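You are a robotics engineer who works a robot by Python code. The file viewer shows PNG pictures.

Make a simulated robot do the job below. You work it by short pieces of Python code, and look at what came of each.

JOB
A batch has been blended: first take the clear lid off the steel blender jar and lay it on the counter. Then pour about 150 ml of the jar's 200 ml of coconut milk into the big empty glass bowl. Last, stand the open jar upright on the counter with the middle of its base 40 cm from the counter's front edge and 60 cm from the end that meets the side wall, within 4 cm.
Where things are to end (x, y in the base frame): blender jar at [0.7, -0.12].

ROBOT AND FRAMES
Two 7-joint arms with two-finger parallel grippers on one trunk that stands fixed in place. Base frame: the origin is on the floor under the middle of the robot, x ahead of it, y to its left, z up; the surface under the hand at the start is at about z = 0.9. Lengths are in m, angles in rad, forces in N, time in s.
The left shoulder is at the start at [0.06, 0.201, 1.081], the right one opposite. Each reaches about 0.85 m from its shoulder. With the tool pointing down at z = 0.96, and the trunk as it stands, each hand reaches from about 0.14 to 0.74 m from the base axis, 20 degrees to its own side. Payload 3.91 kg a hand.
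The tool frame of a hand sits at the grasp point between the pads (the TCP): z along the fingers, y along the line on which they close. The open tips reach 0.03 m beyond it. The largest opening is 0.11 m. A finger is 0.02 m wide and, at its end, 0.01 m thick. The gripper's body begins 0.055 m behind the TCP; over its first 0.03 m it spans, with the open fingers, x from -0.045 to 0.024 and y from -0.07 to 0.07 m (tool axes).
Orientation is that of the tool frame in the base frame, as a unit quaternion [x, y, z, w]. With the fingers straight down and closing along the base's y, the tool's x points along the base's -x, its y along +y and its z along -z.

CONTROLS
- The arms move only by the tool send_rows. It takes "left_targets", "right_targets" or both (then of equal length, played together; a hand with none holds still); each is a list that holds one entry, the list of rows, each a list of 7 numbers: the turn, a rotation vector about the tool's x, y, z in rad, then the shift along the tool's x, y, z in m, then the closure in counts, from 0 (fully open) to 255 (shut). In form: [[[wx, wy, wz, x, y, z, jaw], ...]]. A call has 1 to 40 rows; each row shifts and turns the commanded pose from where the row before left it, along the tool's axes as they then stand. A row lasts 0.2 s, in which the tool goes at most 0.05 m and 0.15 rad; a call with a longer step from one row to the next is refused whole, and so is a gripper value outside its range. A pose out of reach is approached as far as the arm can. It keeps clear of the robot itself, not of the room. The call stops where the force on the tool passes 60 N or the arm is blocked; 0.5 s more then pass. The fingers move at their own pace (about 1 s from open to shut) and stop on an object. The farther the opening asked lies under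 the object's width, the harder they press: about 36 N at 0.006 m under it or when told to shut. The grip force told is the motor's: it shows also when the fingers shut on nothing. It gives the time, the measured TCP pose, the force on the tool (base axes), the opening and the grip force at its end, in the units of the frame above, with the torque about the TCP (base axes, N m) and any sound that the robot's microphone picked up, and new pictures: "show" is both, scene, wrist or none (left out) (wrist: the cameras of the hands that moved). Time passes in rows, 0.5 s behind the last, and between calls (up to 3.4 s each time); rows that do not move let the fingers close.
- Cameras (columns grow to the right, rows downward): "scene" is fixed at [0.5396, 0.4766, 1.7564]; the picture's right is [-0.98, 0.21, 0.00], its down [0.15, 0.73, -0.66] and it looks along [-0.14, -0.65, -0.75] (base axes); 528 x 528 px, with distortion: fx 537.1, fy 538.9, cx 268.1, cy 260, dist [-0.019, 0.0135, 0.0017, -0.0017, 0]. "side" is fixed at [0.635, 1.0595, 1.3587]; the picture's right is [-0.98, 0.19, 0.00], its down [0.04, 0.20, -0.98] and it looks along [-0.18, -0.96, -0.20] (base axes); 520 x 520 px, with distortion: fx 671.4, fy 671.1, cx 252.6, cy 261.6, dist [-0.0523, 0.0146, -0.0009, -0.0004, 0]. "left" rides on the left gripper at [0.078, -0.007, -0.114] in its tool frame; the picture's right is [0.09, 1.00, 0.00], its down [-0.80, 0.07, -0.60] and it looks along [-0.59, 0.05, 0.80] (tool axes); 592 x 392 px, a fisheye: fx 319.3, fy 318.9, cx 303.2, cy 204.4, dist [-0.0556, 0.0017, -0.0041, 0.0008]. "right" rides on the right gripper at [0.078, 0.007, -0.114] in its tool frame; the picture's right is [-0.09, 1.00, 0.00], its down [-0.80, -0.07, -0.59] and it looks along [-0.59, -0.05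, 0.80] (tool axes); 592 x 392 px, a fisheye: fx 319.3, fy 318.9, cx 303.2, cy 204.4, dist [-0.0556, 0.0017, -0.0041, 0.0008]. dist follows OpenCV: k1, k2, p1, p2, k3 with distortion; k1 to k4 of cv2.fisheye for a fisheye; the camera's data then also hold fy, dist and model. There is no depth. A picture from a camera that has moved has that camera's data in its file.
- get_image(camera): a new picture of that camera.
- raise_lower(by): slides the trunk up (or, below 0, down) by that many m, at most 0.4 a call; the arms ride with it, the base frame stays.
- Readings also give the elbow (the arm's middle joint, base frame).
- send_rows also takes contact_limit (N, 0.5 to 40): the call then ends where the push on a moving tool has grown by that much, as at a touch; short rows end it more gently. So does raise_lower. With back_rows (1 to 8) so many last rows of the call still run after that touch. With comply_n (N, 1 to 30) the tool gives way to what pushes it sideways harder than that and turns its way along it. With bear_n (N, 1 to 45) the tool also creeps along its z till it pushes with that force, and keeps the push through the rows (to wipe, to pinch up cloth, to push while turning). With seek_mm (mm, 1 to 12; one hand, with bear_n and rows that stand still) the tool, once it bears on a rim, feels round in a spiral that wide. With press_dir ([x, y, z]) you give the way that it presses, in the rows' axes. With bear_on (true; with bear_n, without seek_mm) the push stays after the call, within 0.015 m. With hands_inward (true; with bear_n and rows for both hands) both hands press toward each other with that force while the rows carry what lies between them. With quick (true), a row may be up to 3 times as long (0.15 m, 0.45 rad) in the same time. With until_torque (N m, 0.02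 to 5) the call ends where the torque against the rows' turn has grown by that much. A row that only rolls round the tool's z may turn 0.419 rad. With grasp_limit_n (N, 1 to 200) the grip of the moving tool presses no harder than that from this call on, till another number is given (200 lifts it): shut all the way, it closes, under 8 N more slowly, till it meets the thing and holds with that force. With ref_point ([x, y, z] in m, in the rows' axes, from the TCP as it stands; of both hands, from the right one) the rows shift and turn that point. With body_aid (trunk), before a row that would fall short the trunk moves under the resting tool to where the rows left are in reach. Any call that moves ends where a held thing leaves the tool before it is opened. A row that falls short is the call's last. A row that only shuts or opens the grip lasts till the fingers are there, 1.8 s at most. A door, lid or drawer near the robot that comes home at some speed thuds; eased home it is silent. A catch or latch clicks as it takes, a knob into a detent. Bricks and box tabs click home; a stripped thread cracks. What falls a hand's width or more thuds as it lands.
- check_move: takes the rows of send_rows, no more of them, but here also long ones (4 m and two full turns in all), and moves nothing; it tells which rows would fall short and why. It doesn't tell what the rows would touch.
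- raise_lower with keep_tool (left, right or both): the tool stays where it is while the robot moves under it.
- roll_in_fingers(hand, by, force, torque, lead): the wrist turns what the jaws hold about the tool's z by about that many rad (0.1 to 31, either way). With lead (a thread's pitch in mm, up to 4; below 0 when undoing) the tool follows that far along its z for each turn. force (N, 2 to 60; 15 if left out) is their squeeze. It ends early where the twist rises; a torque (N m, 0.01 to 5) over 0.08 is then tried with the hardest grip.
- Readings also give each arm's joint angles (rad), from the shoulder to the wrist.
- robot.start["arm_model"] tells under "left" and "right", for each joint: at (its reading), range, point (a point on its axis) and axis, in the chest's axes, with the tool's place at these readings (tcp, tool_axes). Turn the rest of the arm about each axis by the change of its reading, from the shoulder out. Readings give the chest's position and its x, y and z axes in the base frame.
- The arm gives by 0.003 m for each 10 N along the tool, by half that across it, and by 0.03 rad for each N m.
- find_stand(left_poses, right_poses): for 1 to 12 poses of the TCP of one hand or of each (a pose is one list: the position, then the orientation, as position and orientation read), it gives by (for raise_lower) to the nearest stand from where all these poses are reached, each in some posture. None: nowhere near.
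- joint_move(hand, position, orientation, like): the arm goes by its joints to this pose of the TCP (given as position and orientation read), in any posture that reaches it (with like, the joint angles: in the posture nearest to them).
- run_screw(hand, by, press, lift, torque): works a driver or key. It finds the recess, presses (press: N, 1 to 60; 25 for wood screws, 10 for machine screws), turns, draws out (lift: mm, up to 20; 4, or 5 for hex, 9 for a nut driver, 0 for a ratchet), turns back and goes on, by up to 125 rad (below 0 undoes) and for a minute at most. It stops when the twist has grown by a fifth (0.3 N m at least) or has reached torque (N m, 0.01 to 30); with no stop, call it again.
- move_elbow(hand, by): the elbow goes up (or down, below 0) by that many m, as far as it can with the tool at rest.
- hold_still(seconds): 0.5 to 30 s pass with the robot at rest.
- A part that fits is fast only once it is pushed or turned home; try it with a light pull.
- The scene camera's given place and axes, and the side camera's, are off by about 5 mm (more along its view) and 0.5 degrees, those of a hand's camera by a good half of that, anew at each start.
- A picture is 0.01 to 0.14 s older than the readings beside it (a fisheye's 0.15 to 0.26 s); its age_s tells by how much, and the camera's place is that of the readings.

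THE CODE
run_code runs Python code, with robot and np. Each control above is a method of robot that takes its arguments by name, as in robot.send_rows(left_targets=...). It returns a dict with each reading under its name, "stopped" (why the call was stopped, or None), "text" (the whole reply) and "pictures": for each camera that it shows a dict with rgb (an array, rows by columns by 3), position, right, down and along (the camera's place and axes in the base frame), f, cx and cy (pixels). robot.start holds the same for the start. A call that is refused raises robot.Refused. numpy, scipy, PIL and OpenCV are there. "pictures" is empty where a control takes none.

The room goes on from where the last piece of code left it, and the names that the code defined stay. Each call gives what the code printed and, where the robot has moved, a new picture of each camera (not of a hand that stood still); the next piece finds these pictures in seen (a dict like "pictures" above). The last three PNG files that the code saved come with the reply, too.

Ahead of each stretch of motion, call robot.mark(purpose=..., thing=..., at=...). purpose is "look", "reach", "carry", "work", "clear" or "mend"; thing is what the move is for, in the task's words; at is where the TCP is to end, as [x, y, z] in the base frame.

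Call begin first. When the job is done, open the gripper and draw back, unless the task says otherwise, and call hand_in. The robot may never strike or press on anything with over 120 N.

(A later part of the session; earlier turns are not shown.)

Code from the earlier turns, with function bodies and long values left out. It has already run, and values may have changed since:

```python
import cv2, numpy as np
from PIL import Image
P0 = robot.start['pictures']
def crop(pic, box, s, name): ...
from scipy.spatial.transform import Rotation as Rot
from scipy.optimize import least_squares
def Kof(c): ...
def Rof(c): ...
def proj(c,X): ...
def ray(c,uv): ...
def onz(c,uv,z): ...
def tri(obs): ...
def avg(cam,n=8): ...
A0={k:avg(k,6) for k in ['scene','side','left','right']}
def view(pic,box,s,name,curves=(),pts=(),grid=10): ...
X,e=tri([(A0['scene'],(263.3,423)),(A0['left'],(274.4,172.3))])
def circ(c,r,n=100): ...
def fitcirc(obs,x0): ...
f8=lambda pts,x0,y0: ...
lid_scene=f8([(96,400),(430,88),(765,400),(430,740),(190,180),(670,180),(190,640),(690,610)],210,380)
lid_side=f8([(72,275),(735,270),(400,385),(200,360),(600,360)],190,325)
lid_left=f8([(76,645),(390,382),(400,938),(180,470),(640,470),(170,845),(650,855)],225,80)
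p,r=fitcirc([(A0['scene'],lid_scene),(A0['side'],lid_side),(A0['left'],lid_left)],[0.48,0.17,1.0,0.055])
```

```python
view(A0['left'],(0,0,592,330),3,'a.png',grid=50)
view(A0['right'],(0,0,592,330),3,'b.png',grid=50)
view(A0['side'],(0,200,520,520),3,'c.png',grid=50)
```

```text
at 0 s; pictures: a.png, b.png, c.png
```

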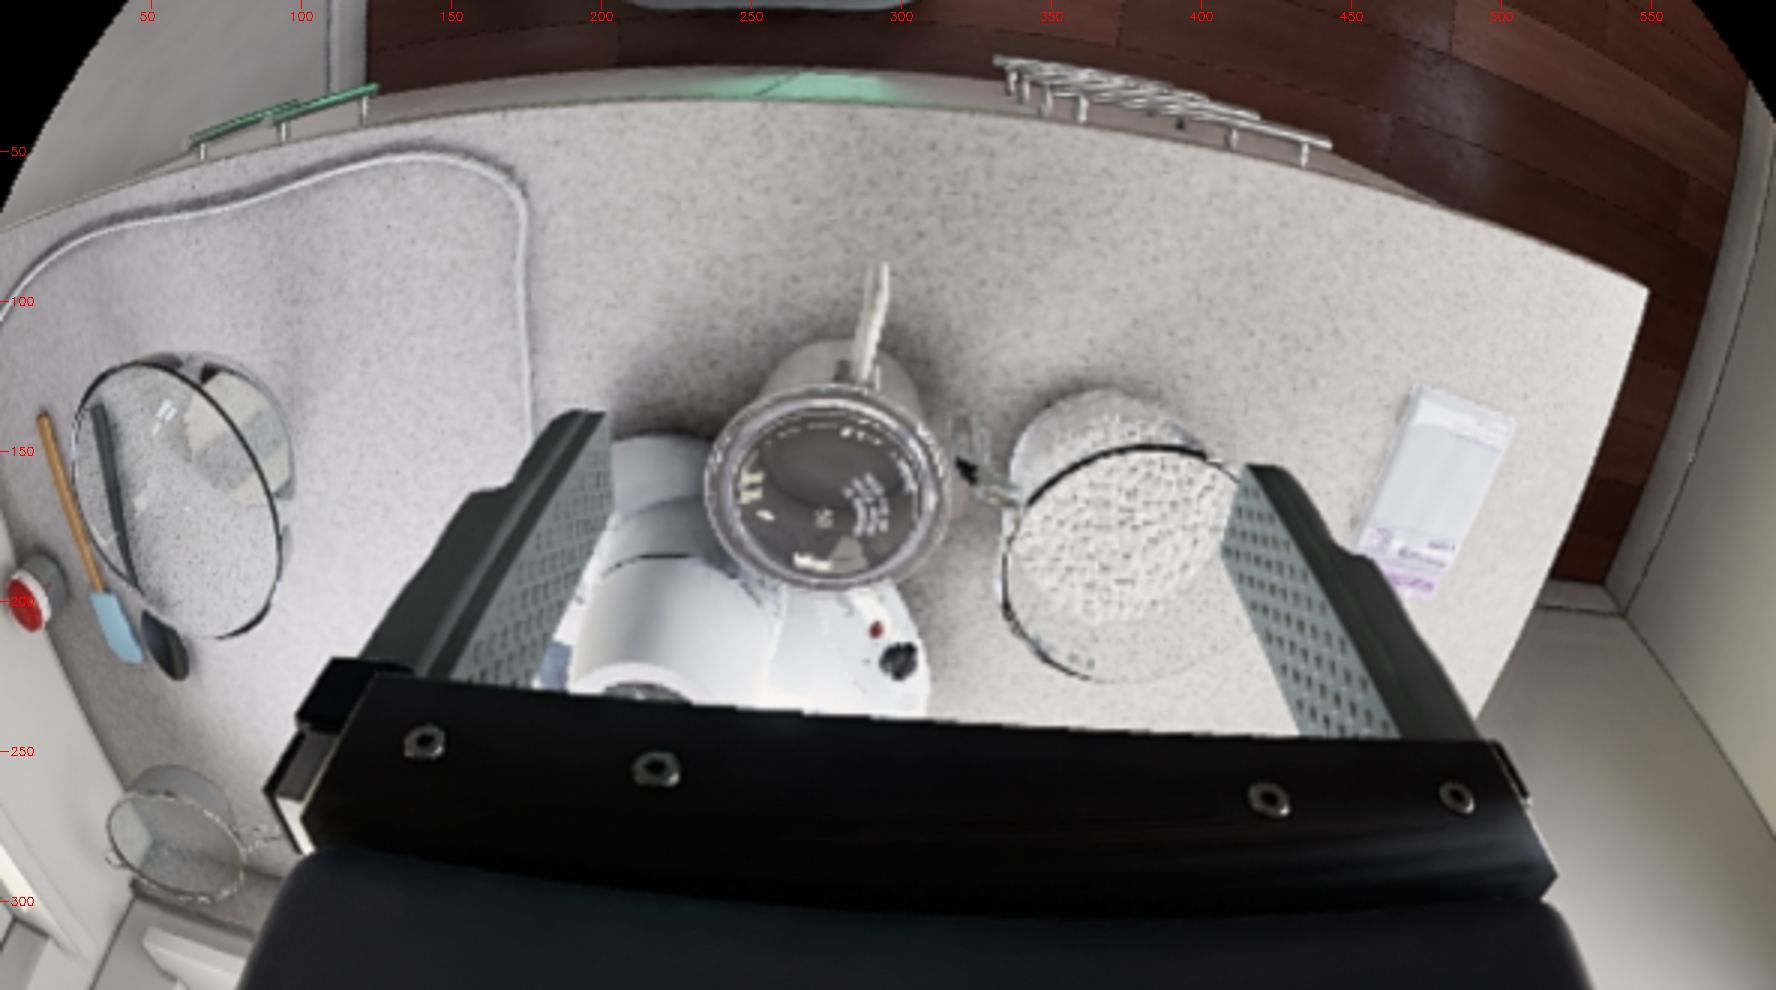

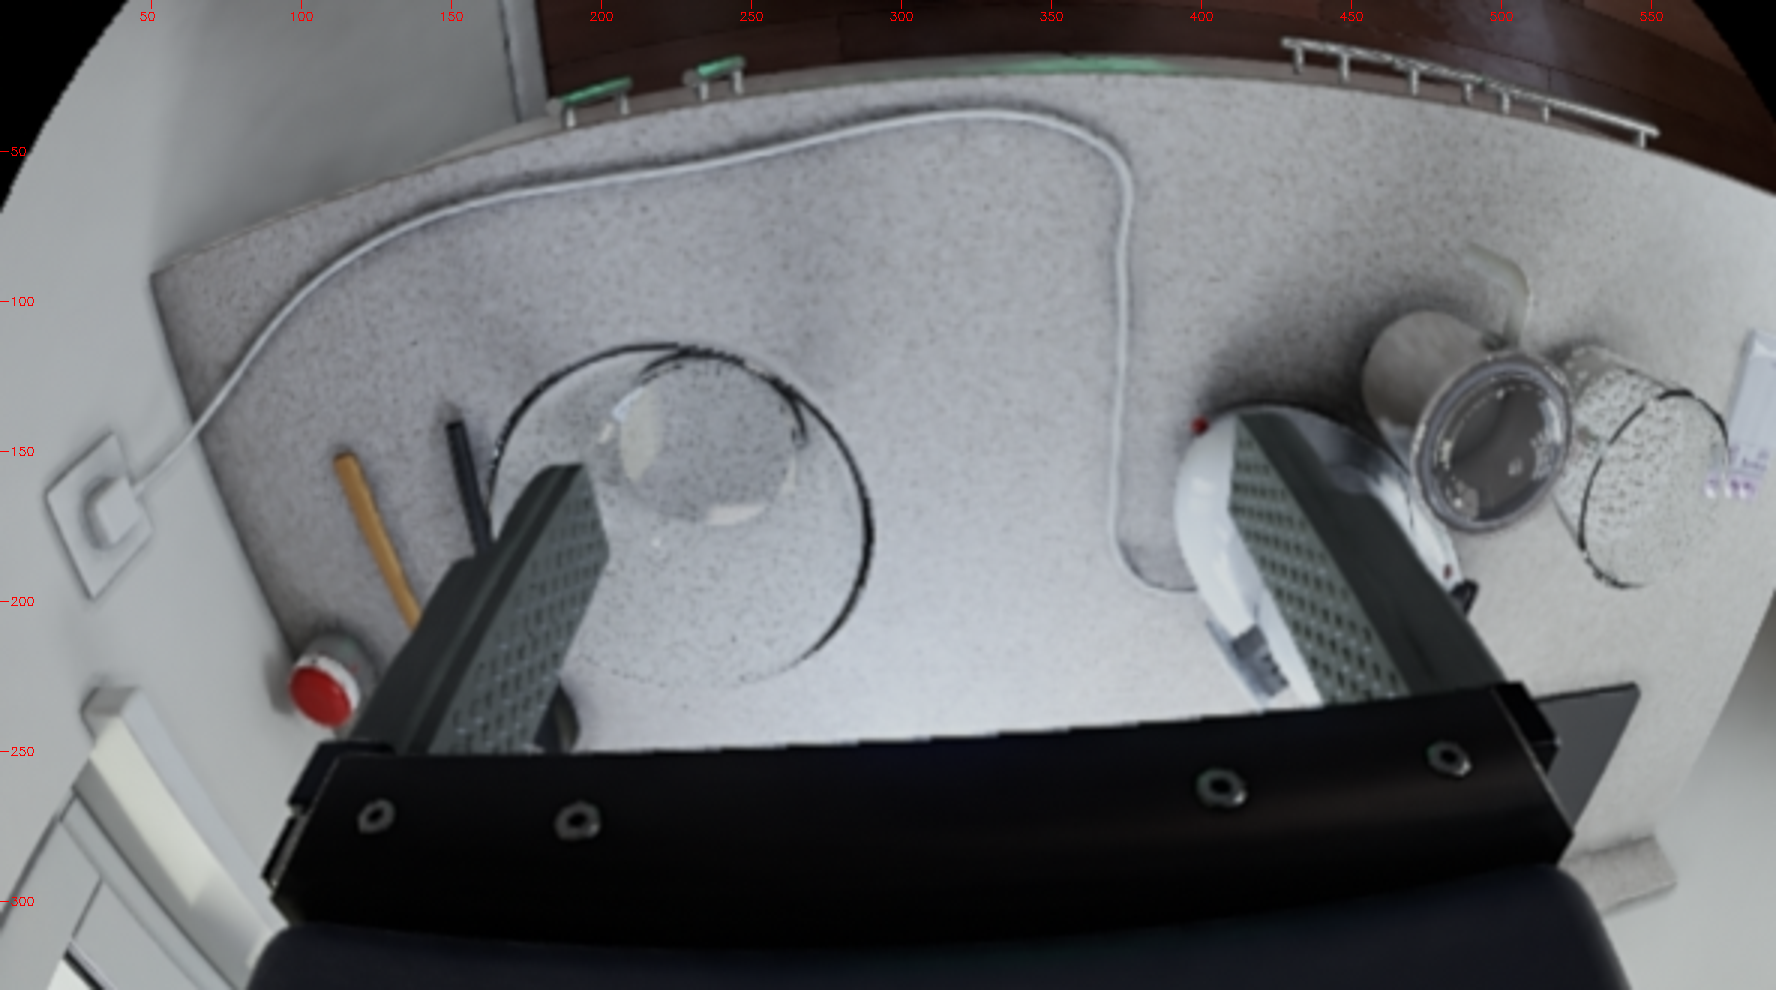

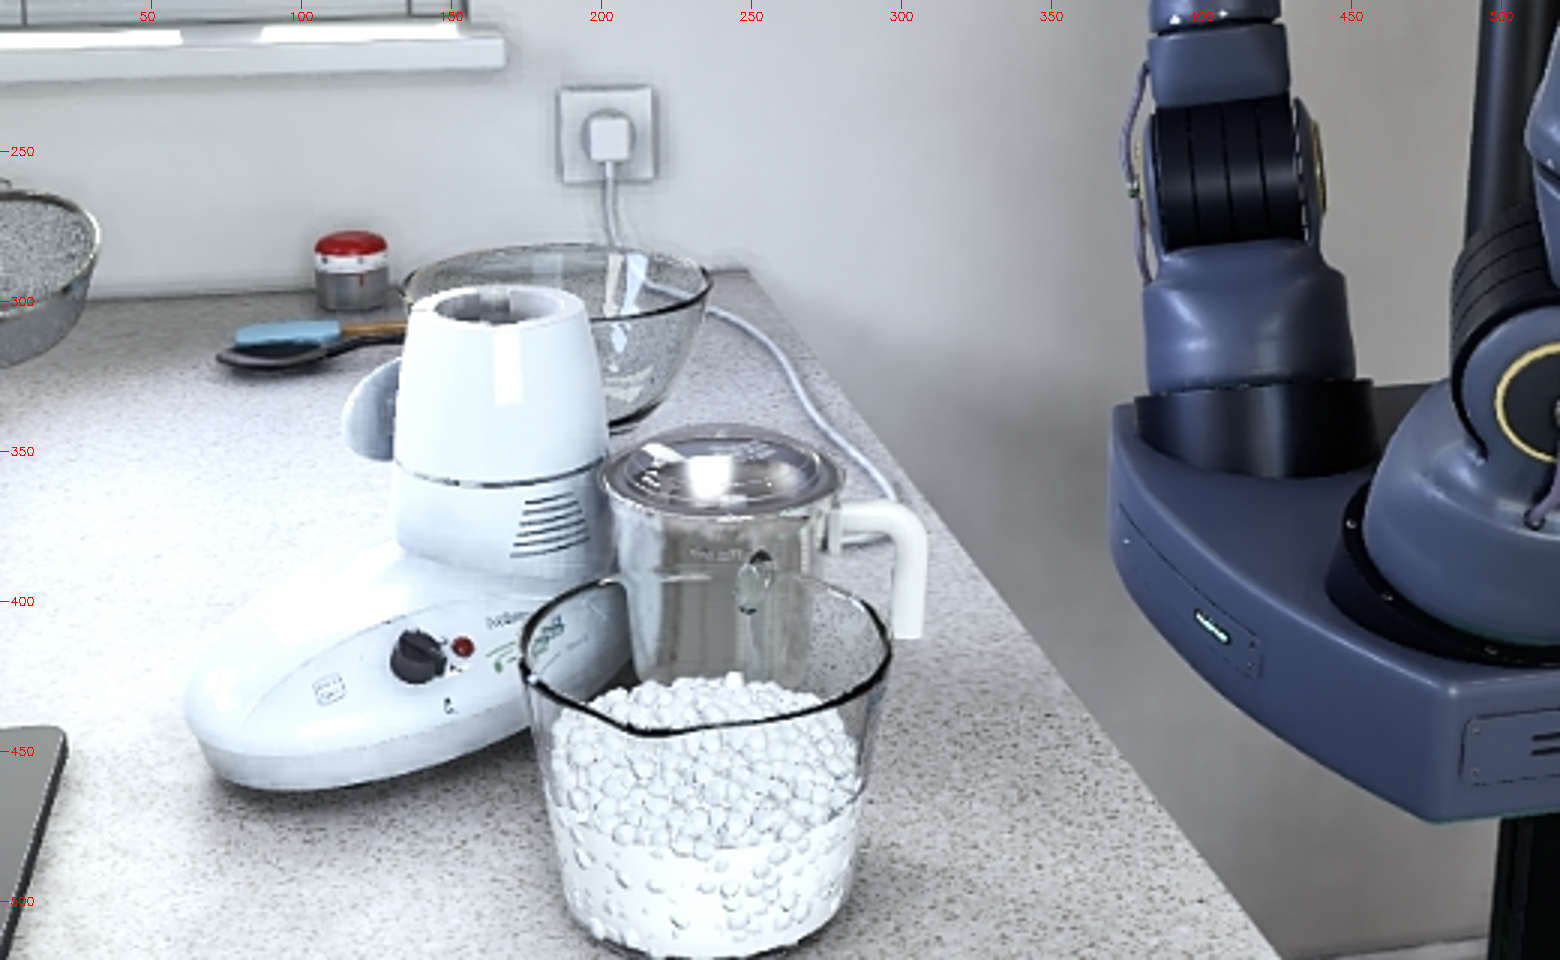

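```python
def ortho(c,z,xr=(0.25,0.95),yr=(-0.75,0.75),res=0.001):
    xs=np.arange(xr[1],xr[0],-res); ys=np.arange(yr[1],yr[0],-res)
    Xg,Yg=np.meshgrid(xs,ys,indexing='ij')
    uv=proj(c,np.c_[Xg.ravel(),Yg.ravel(),np.full(Xg.size,z)]).astype(np.float32)
    return cv2.remap(c['rgb'],uv[:,0].reshape(Xg.shape),uv[:,1].reshape(Xg.shape),cv2.INTER_CUBIC),xs,ys
def ogrid(im,xs,ys):
    im=im.copy()
    for x in np.arange(0.3,0.95,0.1):
        i=int(np.argmin(abs(xs-x))); cv2.line(im,(0,i),(im.shape[1],i),(255,0,0),1); cv2.putText(im,'%.1f'%x,(2,i-3),0,0.5,(255,0,0),1)
    for y in np.arange(-0.7,0.75,0.1):
        j=int(np.argmin(abs(ys-y))); cv2.line(im,(j,0),(j,im.shape[0]),(255,0,0),1); cv2.putText(im,'%.1f'%y,(j+2,14),0,0.5,(255,0,0),1)
    return im
for k,n in zip(['scene','left','right'],'abc'):
    im,xs,ys=ortho(A0[k],0.9); Image.fromarray(ogrid(im,xs,ys)).save(n+'.png')
S,D,L,R_=A0['scene'],A0['side'],A0['left'],A0['right']
print('corner',tri([(S,(263,133)),(D,(248.5,289.5)),(R_,(49.7,91.3))]))
print('lamp',tri([(S,(182,485.5)),(D,(153.7,415)),(L,(291.7,209.7)),(R_,(482,190))]))
print('logo',tri([(S,(263.3,423)),(L,(274.4,172.3)),(R_,(504.6,155.4))]))
print('spoon',tri([(S,(212.5,200.5)),(L,(32,135)),(R_,(151.5,140.5))]))
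print('handle end',tri([(S,(322.5,451)),(D,(302,412)),(L,(291.5,90)),(R_,(488,84))]))
f7=lambda pts,x0,y0:[((u+.5)/7-.5+x0,(v+.5)/7-.5+y0) for u,v in pts]
bs=f8([(92,420),(540,100),(948,380),(480,710),(300,172),(880,215),(160,585),(820,600)],135,175)
bd=f7([(172,220),(560,118),(885,200),(700,285),(340,135),(790,145)],110,265)
br=f7([(480,107),(200,218),(105,380),(978,550),(900,322),(880,785),(600,905),(400,872)],150,100)
pb,r=fitcirc([(S,bs),(D,bd),(R_,br)],[0.51,-0.33,1.0,0.11]); print('bowl',pb,r)
```

```text
corner (array([ 0.30088496, -0.71420655,  0.90499998]), [array([ 0.1, -0.9]), array([2.4, 1.1]), array([0.2, 3. ])])
lamp (array([0.60594591, 0.18401282, 0.96066976]), [array([-0.9, -0.3]), array([1. , 1.7]), array([-1.6,  0.2]), array([1.3, 0.2])])
logo (array([0.47895468, 0.15469534, 1.04346075]), [array([-0.6,  0.9]), array([-1.5, -0.2]), array([ 0.8, -0.3])])
spoon (array([ 0.47361686, -0.46838025,  0.90614796]), [array([-0.4,  0.8]), array([-1. , -2.4]), array([1. , 2.6])])
handle end (array([0.38932176, 0.16843721, 0.93983578]), [array([-0.9, -1.1]), array([0.8, 1.7]), array([-1.4,  0.4]), array([ 1.6, -0. ])])
bowl [ 0.51299279 -0.30176992  1.00697909  0.10667366] [0.1 0.6 0.7 1.4 2.2 0.7 0.3 0.3 2.1 1.9 1.7 1.9 2.4 0.7 1.6 0.7 0.1 0.6
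 0.1 1.3 0.4 0.2]
at 0 s; pictures: a.png, b.png, c.png
```

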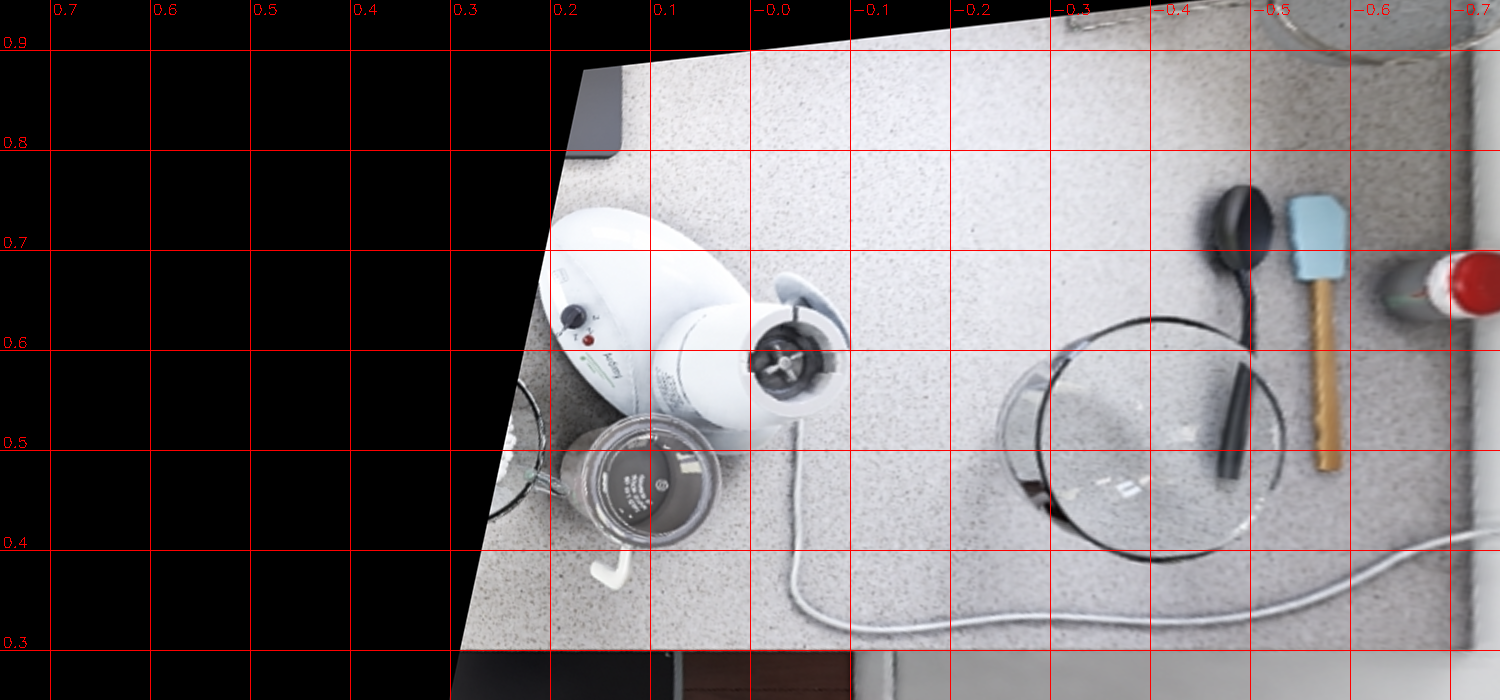

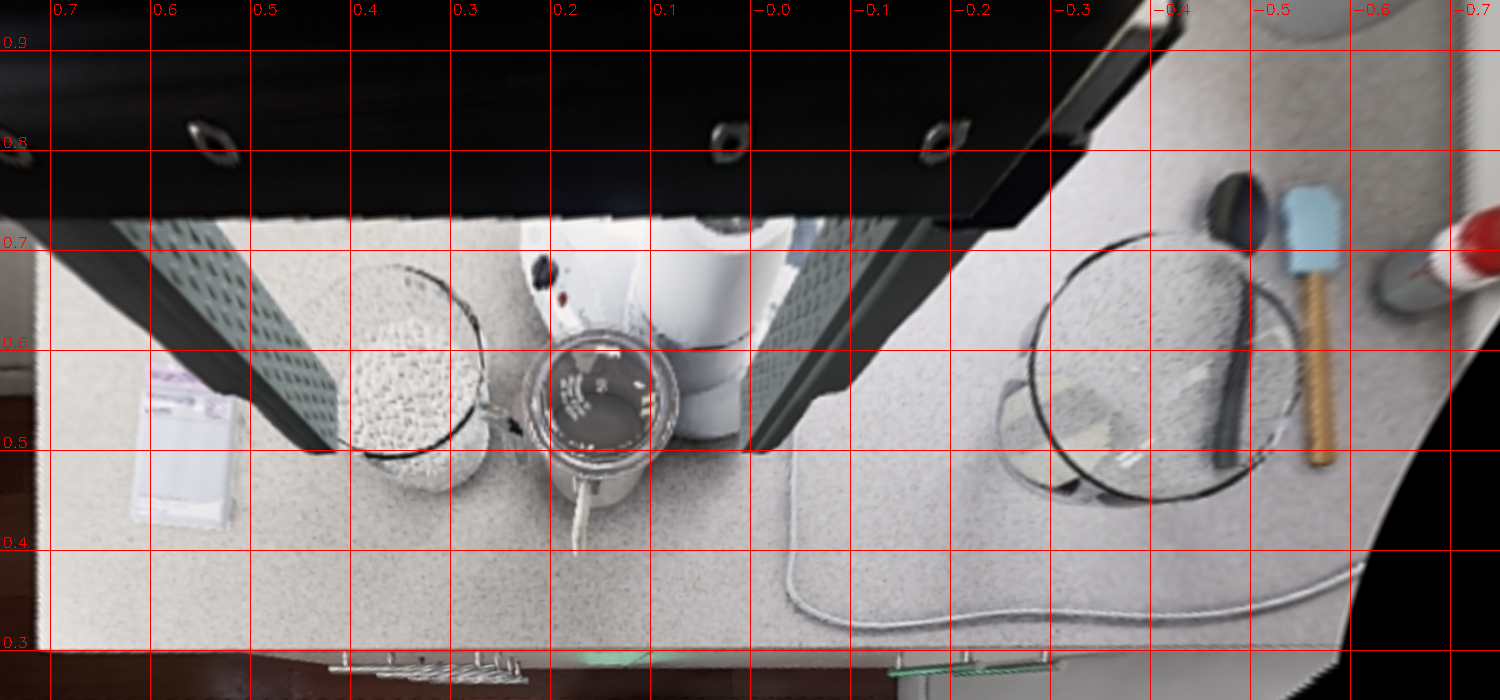

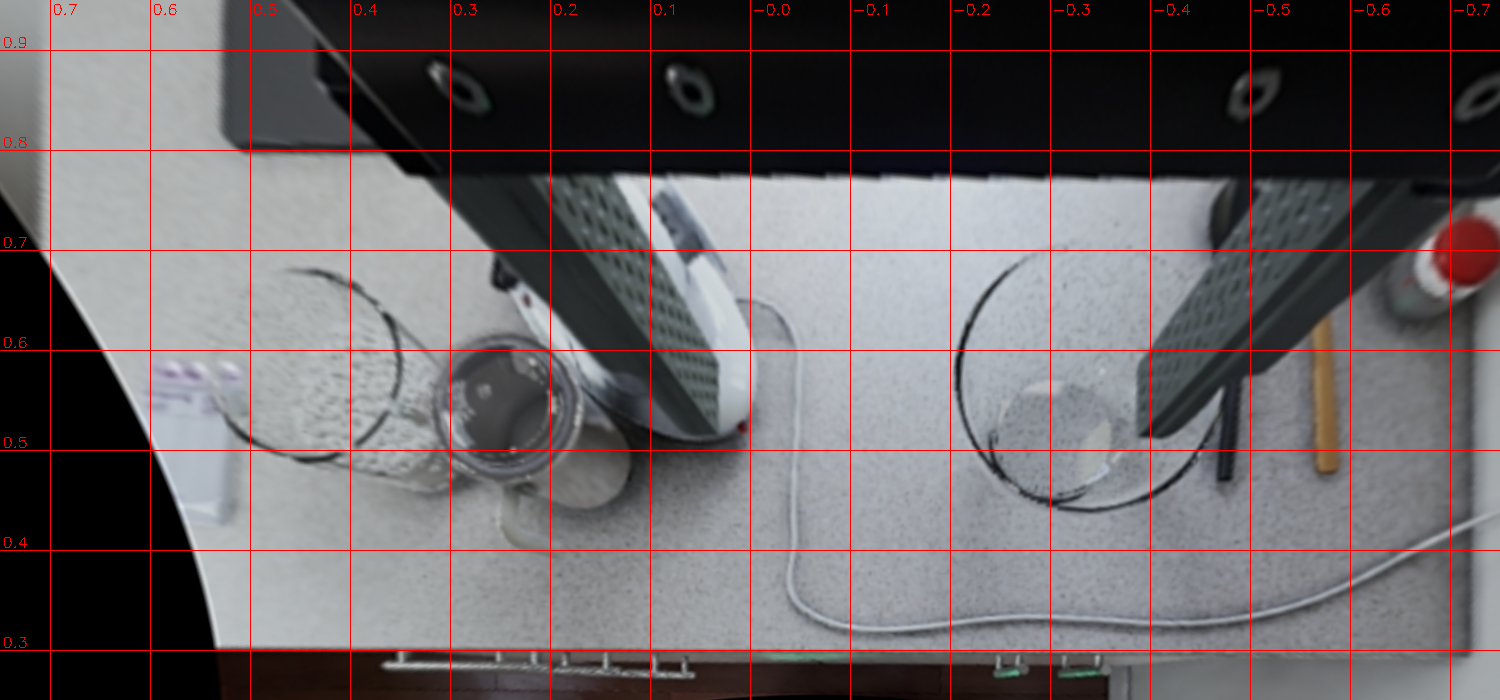

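```python
def hp(im,s1=1.0,s2=5):
    g=cv2.cvtColor(im,cv2.COLOR_RGB2GRAY).astype(np.float32)
    return cv2.GaussianBlur(g,(0,0),s1)-cv2.GaussianBlur(g,(0,0),s2)
O={k:ortho(A0[k],0.9) for k in A0}
xs,ys=O['scene'][1:]
H={k:hp(O[k][0]) for k in O}
def match(ka,kb,cx,cy,h=25,m=16):
    i=int(np.argmin(abs(xs-cx))); j=int(np.argmin(abs(ys-cy)))
    if i-h-m<0 or j-h-m<0 or i+h+m>=len(xs) or j+h+m>=len(ys): return None
    T=H[ka][i-h:i+h+1,j-h:j+h+1]; W=H[kb][i-h-m:i+h+m+1,j-h-m:j+h+m+1]
    if T.std()<0.3 or W.std()<0.3 or np.abs(T).max()>45 or np.abs(W).max()>45: return None
    C=cv2.matchTemplate(W,T,cv2.TM_CCOEFF_NORMED); a,b=np.unravel_index(C.argmax(),C.shape)
    if C.max()<0.42 or min(a,b)==0 or max(a,b)==2*m: return None
    da=0.5*(C[a-1,b]-C[a+1,b])/(C[a-1,b]-2*C[a,b]+C[a+1,b]); db=0.5*(C[a,b-1]-C[a,b+1])/(C[a,b-1]-2*C[a,b]+C[a,b+1])
    # reject ridges
    if (2*C[a,b]-C[a-1,b]-C[a+1,b])<0.02 or (2*C[a,b]-C[a,b-1]-C[a,b+1])<0.02: return None
    return np.array([xs[i],ys[j],0.9]),np.array([xs[i]-(a+da-m)*0.001,ys[j]-(b+db-m)*0.001,0.9]),C.max()
M=[]
for ka,kb in [('scene','left'),('scene','right'),('left','right'),('side','left'),('side','scene'),('side','right')]:
    n=0; ds=[]
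    for cx in np.arange(0.335,0.9,0.03):
        for cy in np.arange(-0.68,0.7,0.03):
            m=match(ka,kb,cx,cy)
            if m is None: continue
            M.append((ka,kb,proj(A0[ka],m[0])[0],proj(A0[kb],m[1])[0])); ds.append(m[1]-m[0])
    print(ka,kb,len(ds),np.round(np.median(ds,0)*1000,1) if ds else None, np.round(np.std(ds,0)*1000,1) if ds else None)
view(A0['side'],(255,95,395,195),8,'a.png')
view(A0['scene'],(405,310,480,390),10,'b.png')
view(A0['scene'],(280,80,355,170),10,'c.png')
```

```text
scene left 132 [3.1 5.3 0. ] [2.  1.4 0. ]
scene right 120 [-1.1  0.7  0. ] [2.  1.9 0. ]
left right 135 [-3.3 -3.2  0. ] [3.6 2.7 0. ]
side left 12 [ 2.9 12.8  0. ] [1.8 6.7 0. ]
side scene 44 [-4.  13.2  0. ] [1.5 1.6 0. ]
side right 25 [ 1.7 12.   0. ] [3.3 1.6 0. ]
at 0 s; pictures: a.png, b.png, c.png
```

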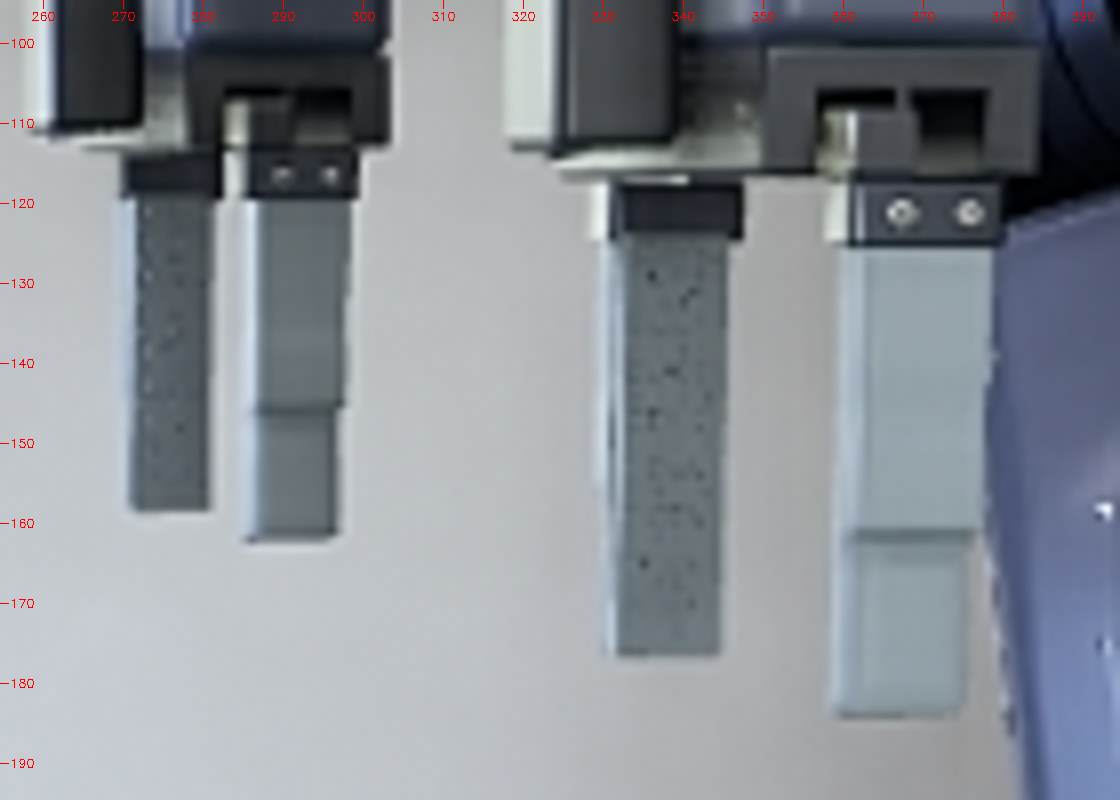

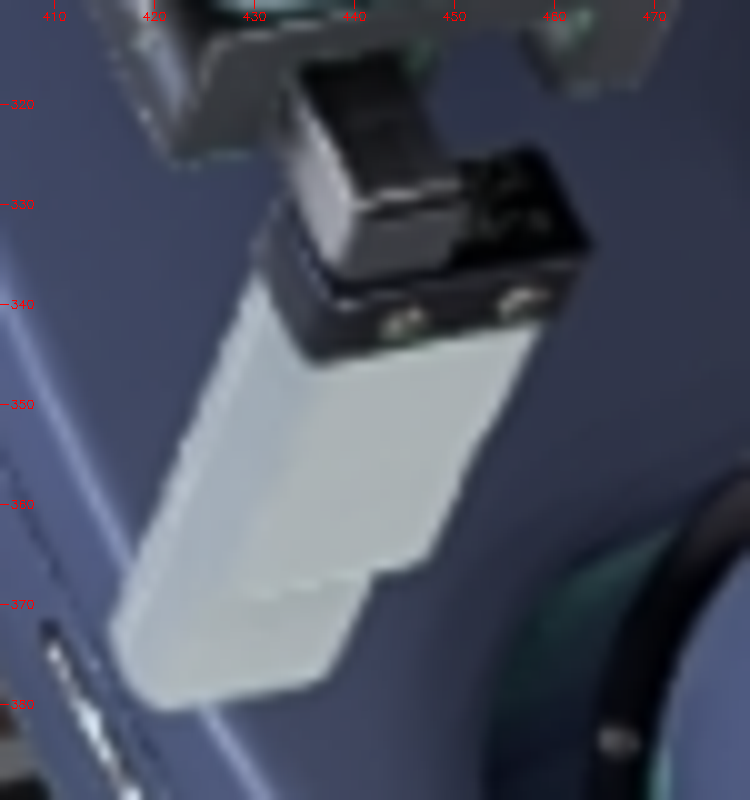

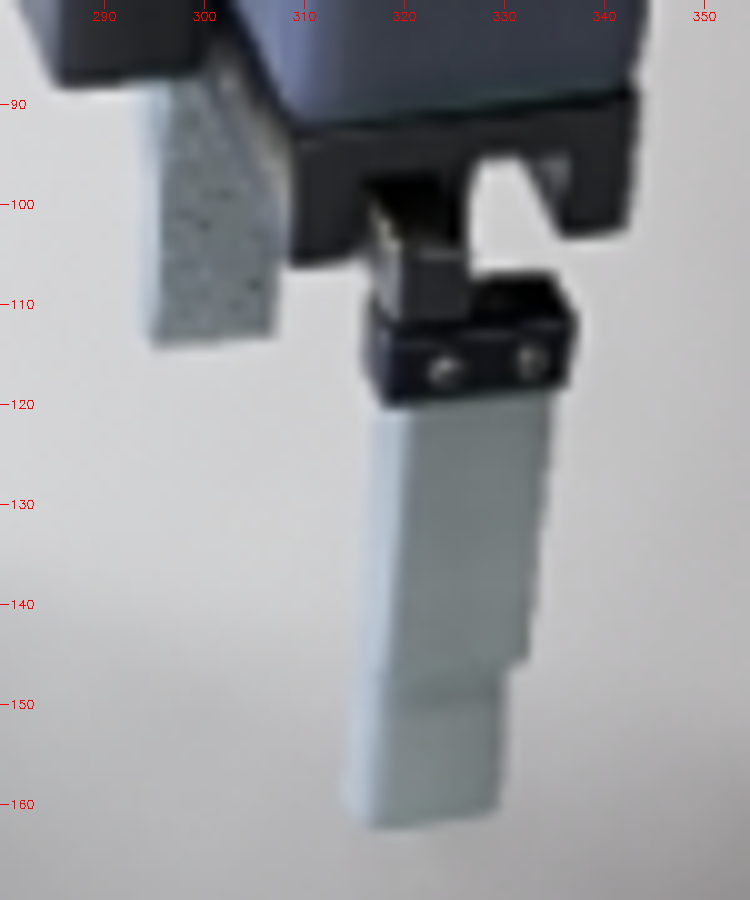

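```python
st=robot.start
def pose(r,h): return np.array(r[h+'_position']),Rot.from_quat(r[h+'_orientation']).as_matrix()
pL0,RL0=pose(st,'left'); pR0,RR0=pose(st,'right')
def corr(c,d):
    c=dict(c); R=Rof(c); c['position']=c['position']+R.T@d[3:]
    R=Rot.from_rotvec(d[:3]).as_matrix()@R; c['right'],c['down'],c['along']=R; return c
names=['scene','side','left','right']
def known(w,zt):
    return [('side',pR0+RR0@[0,-0.055,zt],(276.2,158.4)),('side',pR0+RR0@[0,0.064,zt],(291.5,162.2)),
 ('side',pL0+RL0@[0,-0.055,zt],(338.3,176.6)),('side',pL0+RL0@[0,0.064,zt],(368,184.2)),
 ('scene',pL0+RL0@[0,0.064,zt],(429,379.3)),('scene',pR0+RR0@[0,-0.055,zt],(301,113.9)),('scene',pR0+RR0@[0,0.064,zt],(323,161.8)),
 ('left',pL0+RL0@[w,-0.055,zt],(202.5,137.3)),('left',pL0+RL0@[-w,-0.055,zt],(203.5,167)),('left',pL0+RL0@[w,0.055,zt],(414.5,155)),('left',pL0+RL0@[-w,0.055,zt],(406.5,181.5)),
 ('right',pR0+RR0@[w,-0.055,zt],(193.7,154.3)),('right',pR0+RR0@[-w,-0.055,zt],(202.5,184.5)),('right',pR0+RR0@[w,0.055,zt],(412,137.7)),('right',pR0+RR0@[-w,0.055,zt],(409.5,169.5))]
free=[[('scene',(263,133)),('side',(248.5,289.5)),('right',(49.7,91.3))],
 [('scene',(182,485.5)),('side',(153.7,415)),('left',(291.7,209.7)),('right',(482,190))],
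 [('scene',(263.3,423)),('left',(274.4,172.3)),('right',(504.6,155.4))]]
pairs={}
for ka,kb,a,b in M: pairs.setdefault((ka,kb),[]).append(np.r_[a,b])
pairs={k:np.array(v) for k,v in pairs.items()}
def res(x):
    C={k:corr(A0[k],x[6*i:6*i+6]) for i,k in enumerate(names)}; z0,w,zt=x[24:27]
    out=[]
    for (ka,kb),v in pairs.items():
        if ka=='side': out.append((proj(C[ka],onz(C[kb],v[:,2:],z0))-v[:,:2]).ravel()/0.5)
        else: out.append((proj(C[kb],onz(C[ka],v[:,:2],z0))-v[:,2:]).ravel()/0.5)
    for k,X,uv in known(w,zt): out.append((proj(C[k],X)[0]-uv)/0.7)
    for f in free: 
        X,_=tri([(C[k],uv) for k,uv in f])
        for k,uv in f: out.append((proj(C[k],X)[0]-uv)/0.7)
    for i,k in enumerate(names):
        s=1 if i<2 else 0.6
        out.append(x[6*i:6*i+3]/(0.006*s)); out.append(x[6*i+3:6*i+6]/(0.004*s))
    out.append([(z0-0.9)/0.003,(w-0.009)/0.001,(zt-0.03)/0.001])
    return np.concatenate(out)
s=least_squares(res,np.r_[np.zeros(24),0.9,0.009,0.03],loss='soft_l1',x_scale=0.003)
CORR={k:s.x[6*i:6*i+6] for i,k in enumerate(names)}
for k in names: print(k,np.round(np.degrees(CORR[k][:3]),2),np.round(CORR[k][3:]*1000,1))
print(s.x[24:],np.median(np.abs(s.fun)))
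C0={k:corr(A0[k],CORR[k]) for k in names}
for k,X,uv in known(*s.x[25:27]): print(k,np.round(proj(C0[k],X)[0]-uv,1))
for f in free: print(tri([(C0[k],uv) for k,uv in f]))
S,D,L,R_=[C0[k] for k in names]
pl,r=fitcirc([(S,lid_scene),(D,lid_side),(L,lid_left)],[0.48,0.156,1.027,0.058]); print('lid',pl,r)
pb,r=fitcirc([(S,bs),(D,bd),(R_,br)],[0.51,-0.30,1.0,0.11]); print('bowl',pb,r)
```

```text
scene [ 0.3  -0.01  0.03] [-0.7 -3.5  2.8]
side [ 0.25 -0.21 -0.07] [-1.9  0.5  3. ]
left [-0.19  0.04 -0.12] [-2.7  0.8  0.8]
right [ 0.09 -0.41  0.3 ] [-0.3 -0.3  4.8]
[0.9009713  0.00895125 0.02966243] 0.15192520726651537
side [ 0.4 -0.3]
side [ 0.4 -0.4]
side [ 0.4 -0.6]
side [ 0.2 -0.8]
scene [-0.8 -0.5]
scene [ 0.5 -0.4]
scene [-0.3 -0.5]
left [ 0.2 -0.3]
left [1.4 0.2]
left [-0.2 -1.2]
left [-0.2  0.7]
right [1.1 0.2]
right [ 0.3 -0.9]
right [-0.8  1.1]
right [-1.1 -0.2]
(array([ 0.30274046, -0.71019356,  0.90004523]), [array([-0. , -0.3]), array([0.2, 0.2]), array([0.2, 0.2])])
(array([0.60549397, 0.18380993, 0.95866835]), [array([-0.2, -0.2]), array([0.2, 0.2]), array([0., 0.]), array([0.1, 0. ])])
(array([0.47862634, 0.15355704, 1.04330263]), [array([-0.1,  0.2]), array([-0.3, -0.1]), array([ 0.2, -0.1])])
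lid [0.47828074 0.15324799 1.02285344 0.0592143 ] [0.3 0.6 0.2 0.9 1.2 0.8 0.4 0.1 0.5 0.  0.3 0.4 0.5 0.5 0.4 1.6 1.7 0.2
 1.  0.8]
bowl [ 0.51448212 -0.29834025  1.00473988  0.10564853] [0.1 0.2 0.  0.5 1.6 0.3 0.3 0.1 0.1 0.3 0.2 0.1 0.5 0.4 0.6 0.1 0.4 0.3
 0.3 0.1 0.9 0.8]
at 0 s; pictures: none, as the robot has not moved
```

```python
JC=np.array([0.4784,0.1534])
print('handle bottom',tri([(S,(322.3,451.2)),(D,(302,412)),(L,(291.5,90))]))
print('tab',tri([(S,(277.5,475.5)),(L,(322.5,166))]))
def onplane(c,uv,p0,n):
    d=ray(c,uv); t=((p0-c['position'])@n)/(d@n); return c['position']+d*t[:,None]
for uv in [(293,100),(290.5,112),(288,124)]: 
    X=onz(L,uv,1.012)[0]; print('Ltop',X,np.degrees(np.arctan2(*(X[:2]-JC)[::-1])))
for uv in [(306,434.5),(318,434),(325,435)]: 
    X=onz(S,uv,1.012)[0]; print('Stop',X,np.degrees(np.arctan2(*(X[:2]-JC)[::-1])))
ha=np.radians(170.5); hu=np.array([np.cos(ha),np.sin(ha),0]); hn=np.array([-hu[1],hu[0],0])
hs=f8([(720,338),(840,335),(890,345),(930,380),(952,430),(948,560),(940,702),(860,702),(866,560),(872,445),(855,420),(720,420),(720,478),(690,478),(690,340)],190,325)
X=onplane(D,hs,np.r_[JC,0],hn); print(np.round(np.c_[(X-np.r_[JC,0])@hu,X[:,2]],4))
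# wall silhouettes in side view
ws=f8([(108,340),(128,440),(148,570),(165,720),(178,800),(690,350),(668,480),(650,620),(632,780)],190,325)
n=np.r_[JC-D['position'][:2],0]; n/=np.linalg.norm(n)
X=onplane(D,ws,np.r_[JC,0],n); print(np.round(np.c_[np.linalg.norm(X[:,:2]-JC,axis=1),X[:,2]],4))
cur=[circ([*JC,1.023],0.0587),circ([*JC,1.027],0.046),circ([*JC,0.905],0.040),circ([*JC,0.955],0.044)]
view(S,(210,380,340,510),8,'a.png',cur)
view(L,(225,80,345,210),8,'b.png',cur)
view(R_,(435,70,565,200),8,'c.png',cur)
```

```text
handle bottom (array([0.38895308, 0.16873526, 0.93724598]), [array([-0.2, -0.8]), array([0.1, 0.3]), array([0.5, 0.1])])
tab (array([0.47311805, 0.22136874, 1.02492017]), [array([-0.1, -0.2]), array([ 0.2, -0.1])])
Ltop [0.38209552 0.17196108 1.012     ] 169.0909588535531
Ltop [0.39978387 0.1698724  1.012     ] 168.16604447767097
Ltop [0.41789403 0.16768292 1.012     ] 166.71801124563814
Stop [0.41911792 0.16914203 1.012     ] 165.12862288568564
Stop [0.40203129 0.17202391 1.012     ] 166.29488140009718
Stop [0.39257752 0.1755608  1.012     ] 165.52153010448836
[[0.0569 1.0086]
 [0.0786 1.009 ]
 [0.0877 1.0069]
 [0.0951 1.0001]
 [0.0993 0.9904]
 [0.099  0.965 ]
 [0.0981 0.937 ]
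 [0.0833 0.9372]
 [0.084  0.9652]
 [0.0847 0.9877]
 [0.0816 0.9925]
 [0.057  0.9928]
 [0.0571 0.9816]
 [0.0516 0.9817]
 [0.0514 1.0083]]
[[0.0537 1.0093]
 [0.0504 0.99  ]
 [0.0472 0.9647]
 [0.0445 0.9352]
 [0.0424 0.9192]
 [0.0514 1.0065]
 [0.0476 0.9815]
 [0.0445 0.9541]
 [0.0413 0.9224]]
at 0 s; pictures: a.png, b.png, c.png
```

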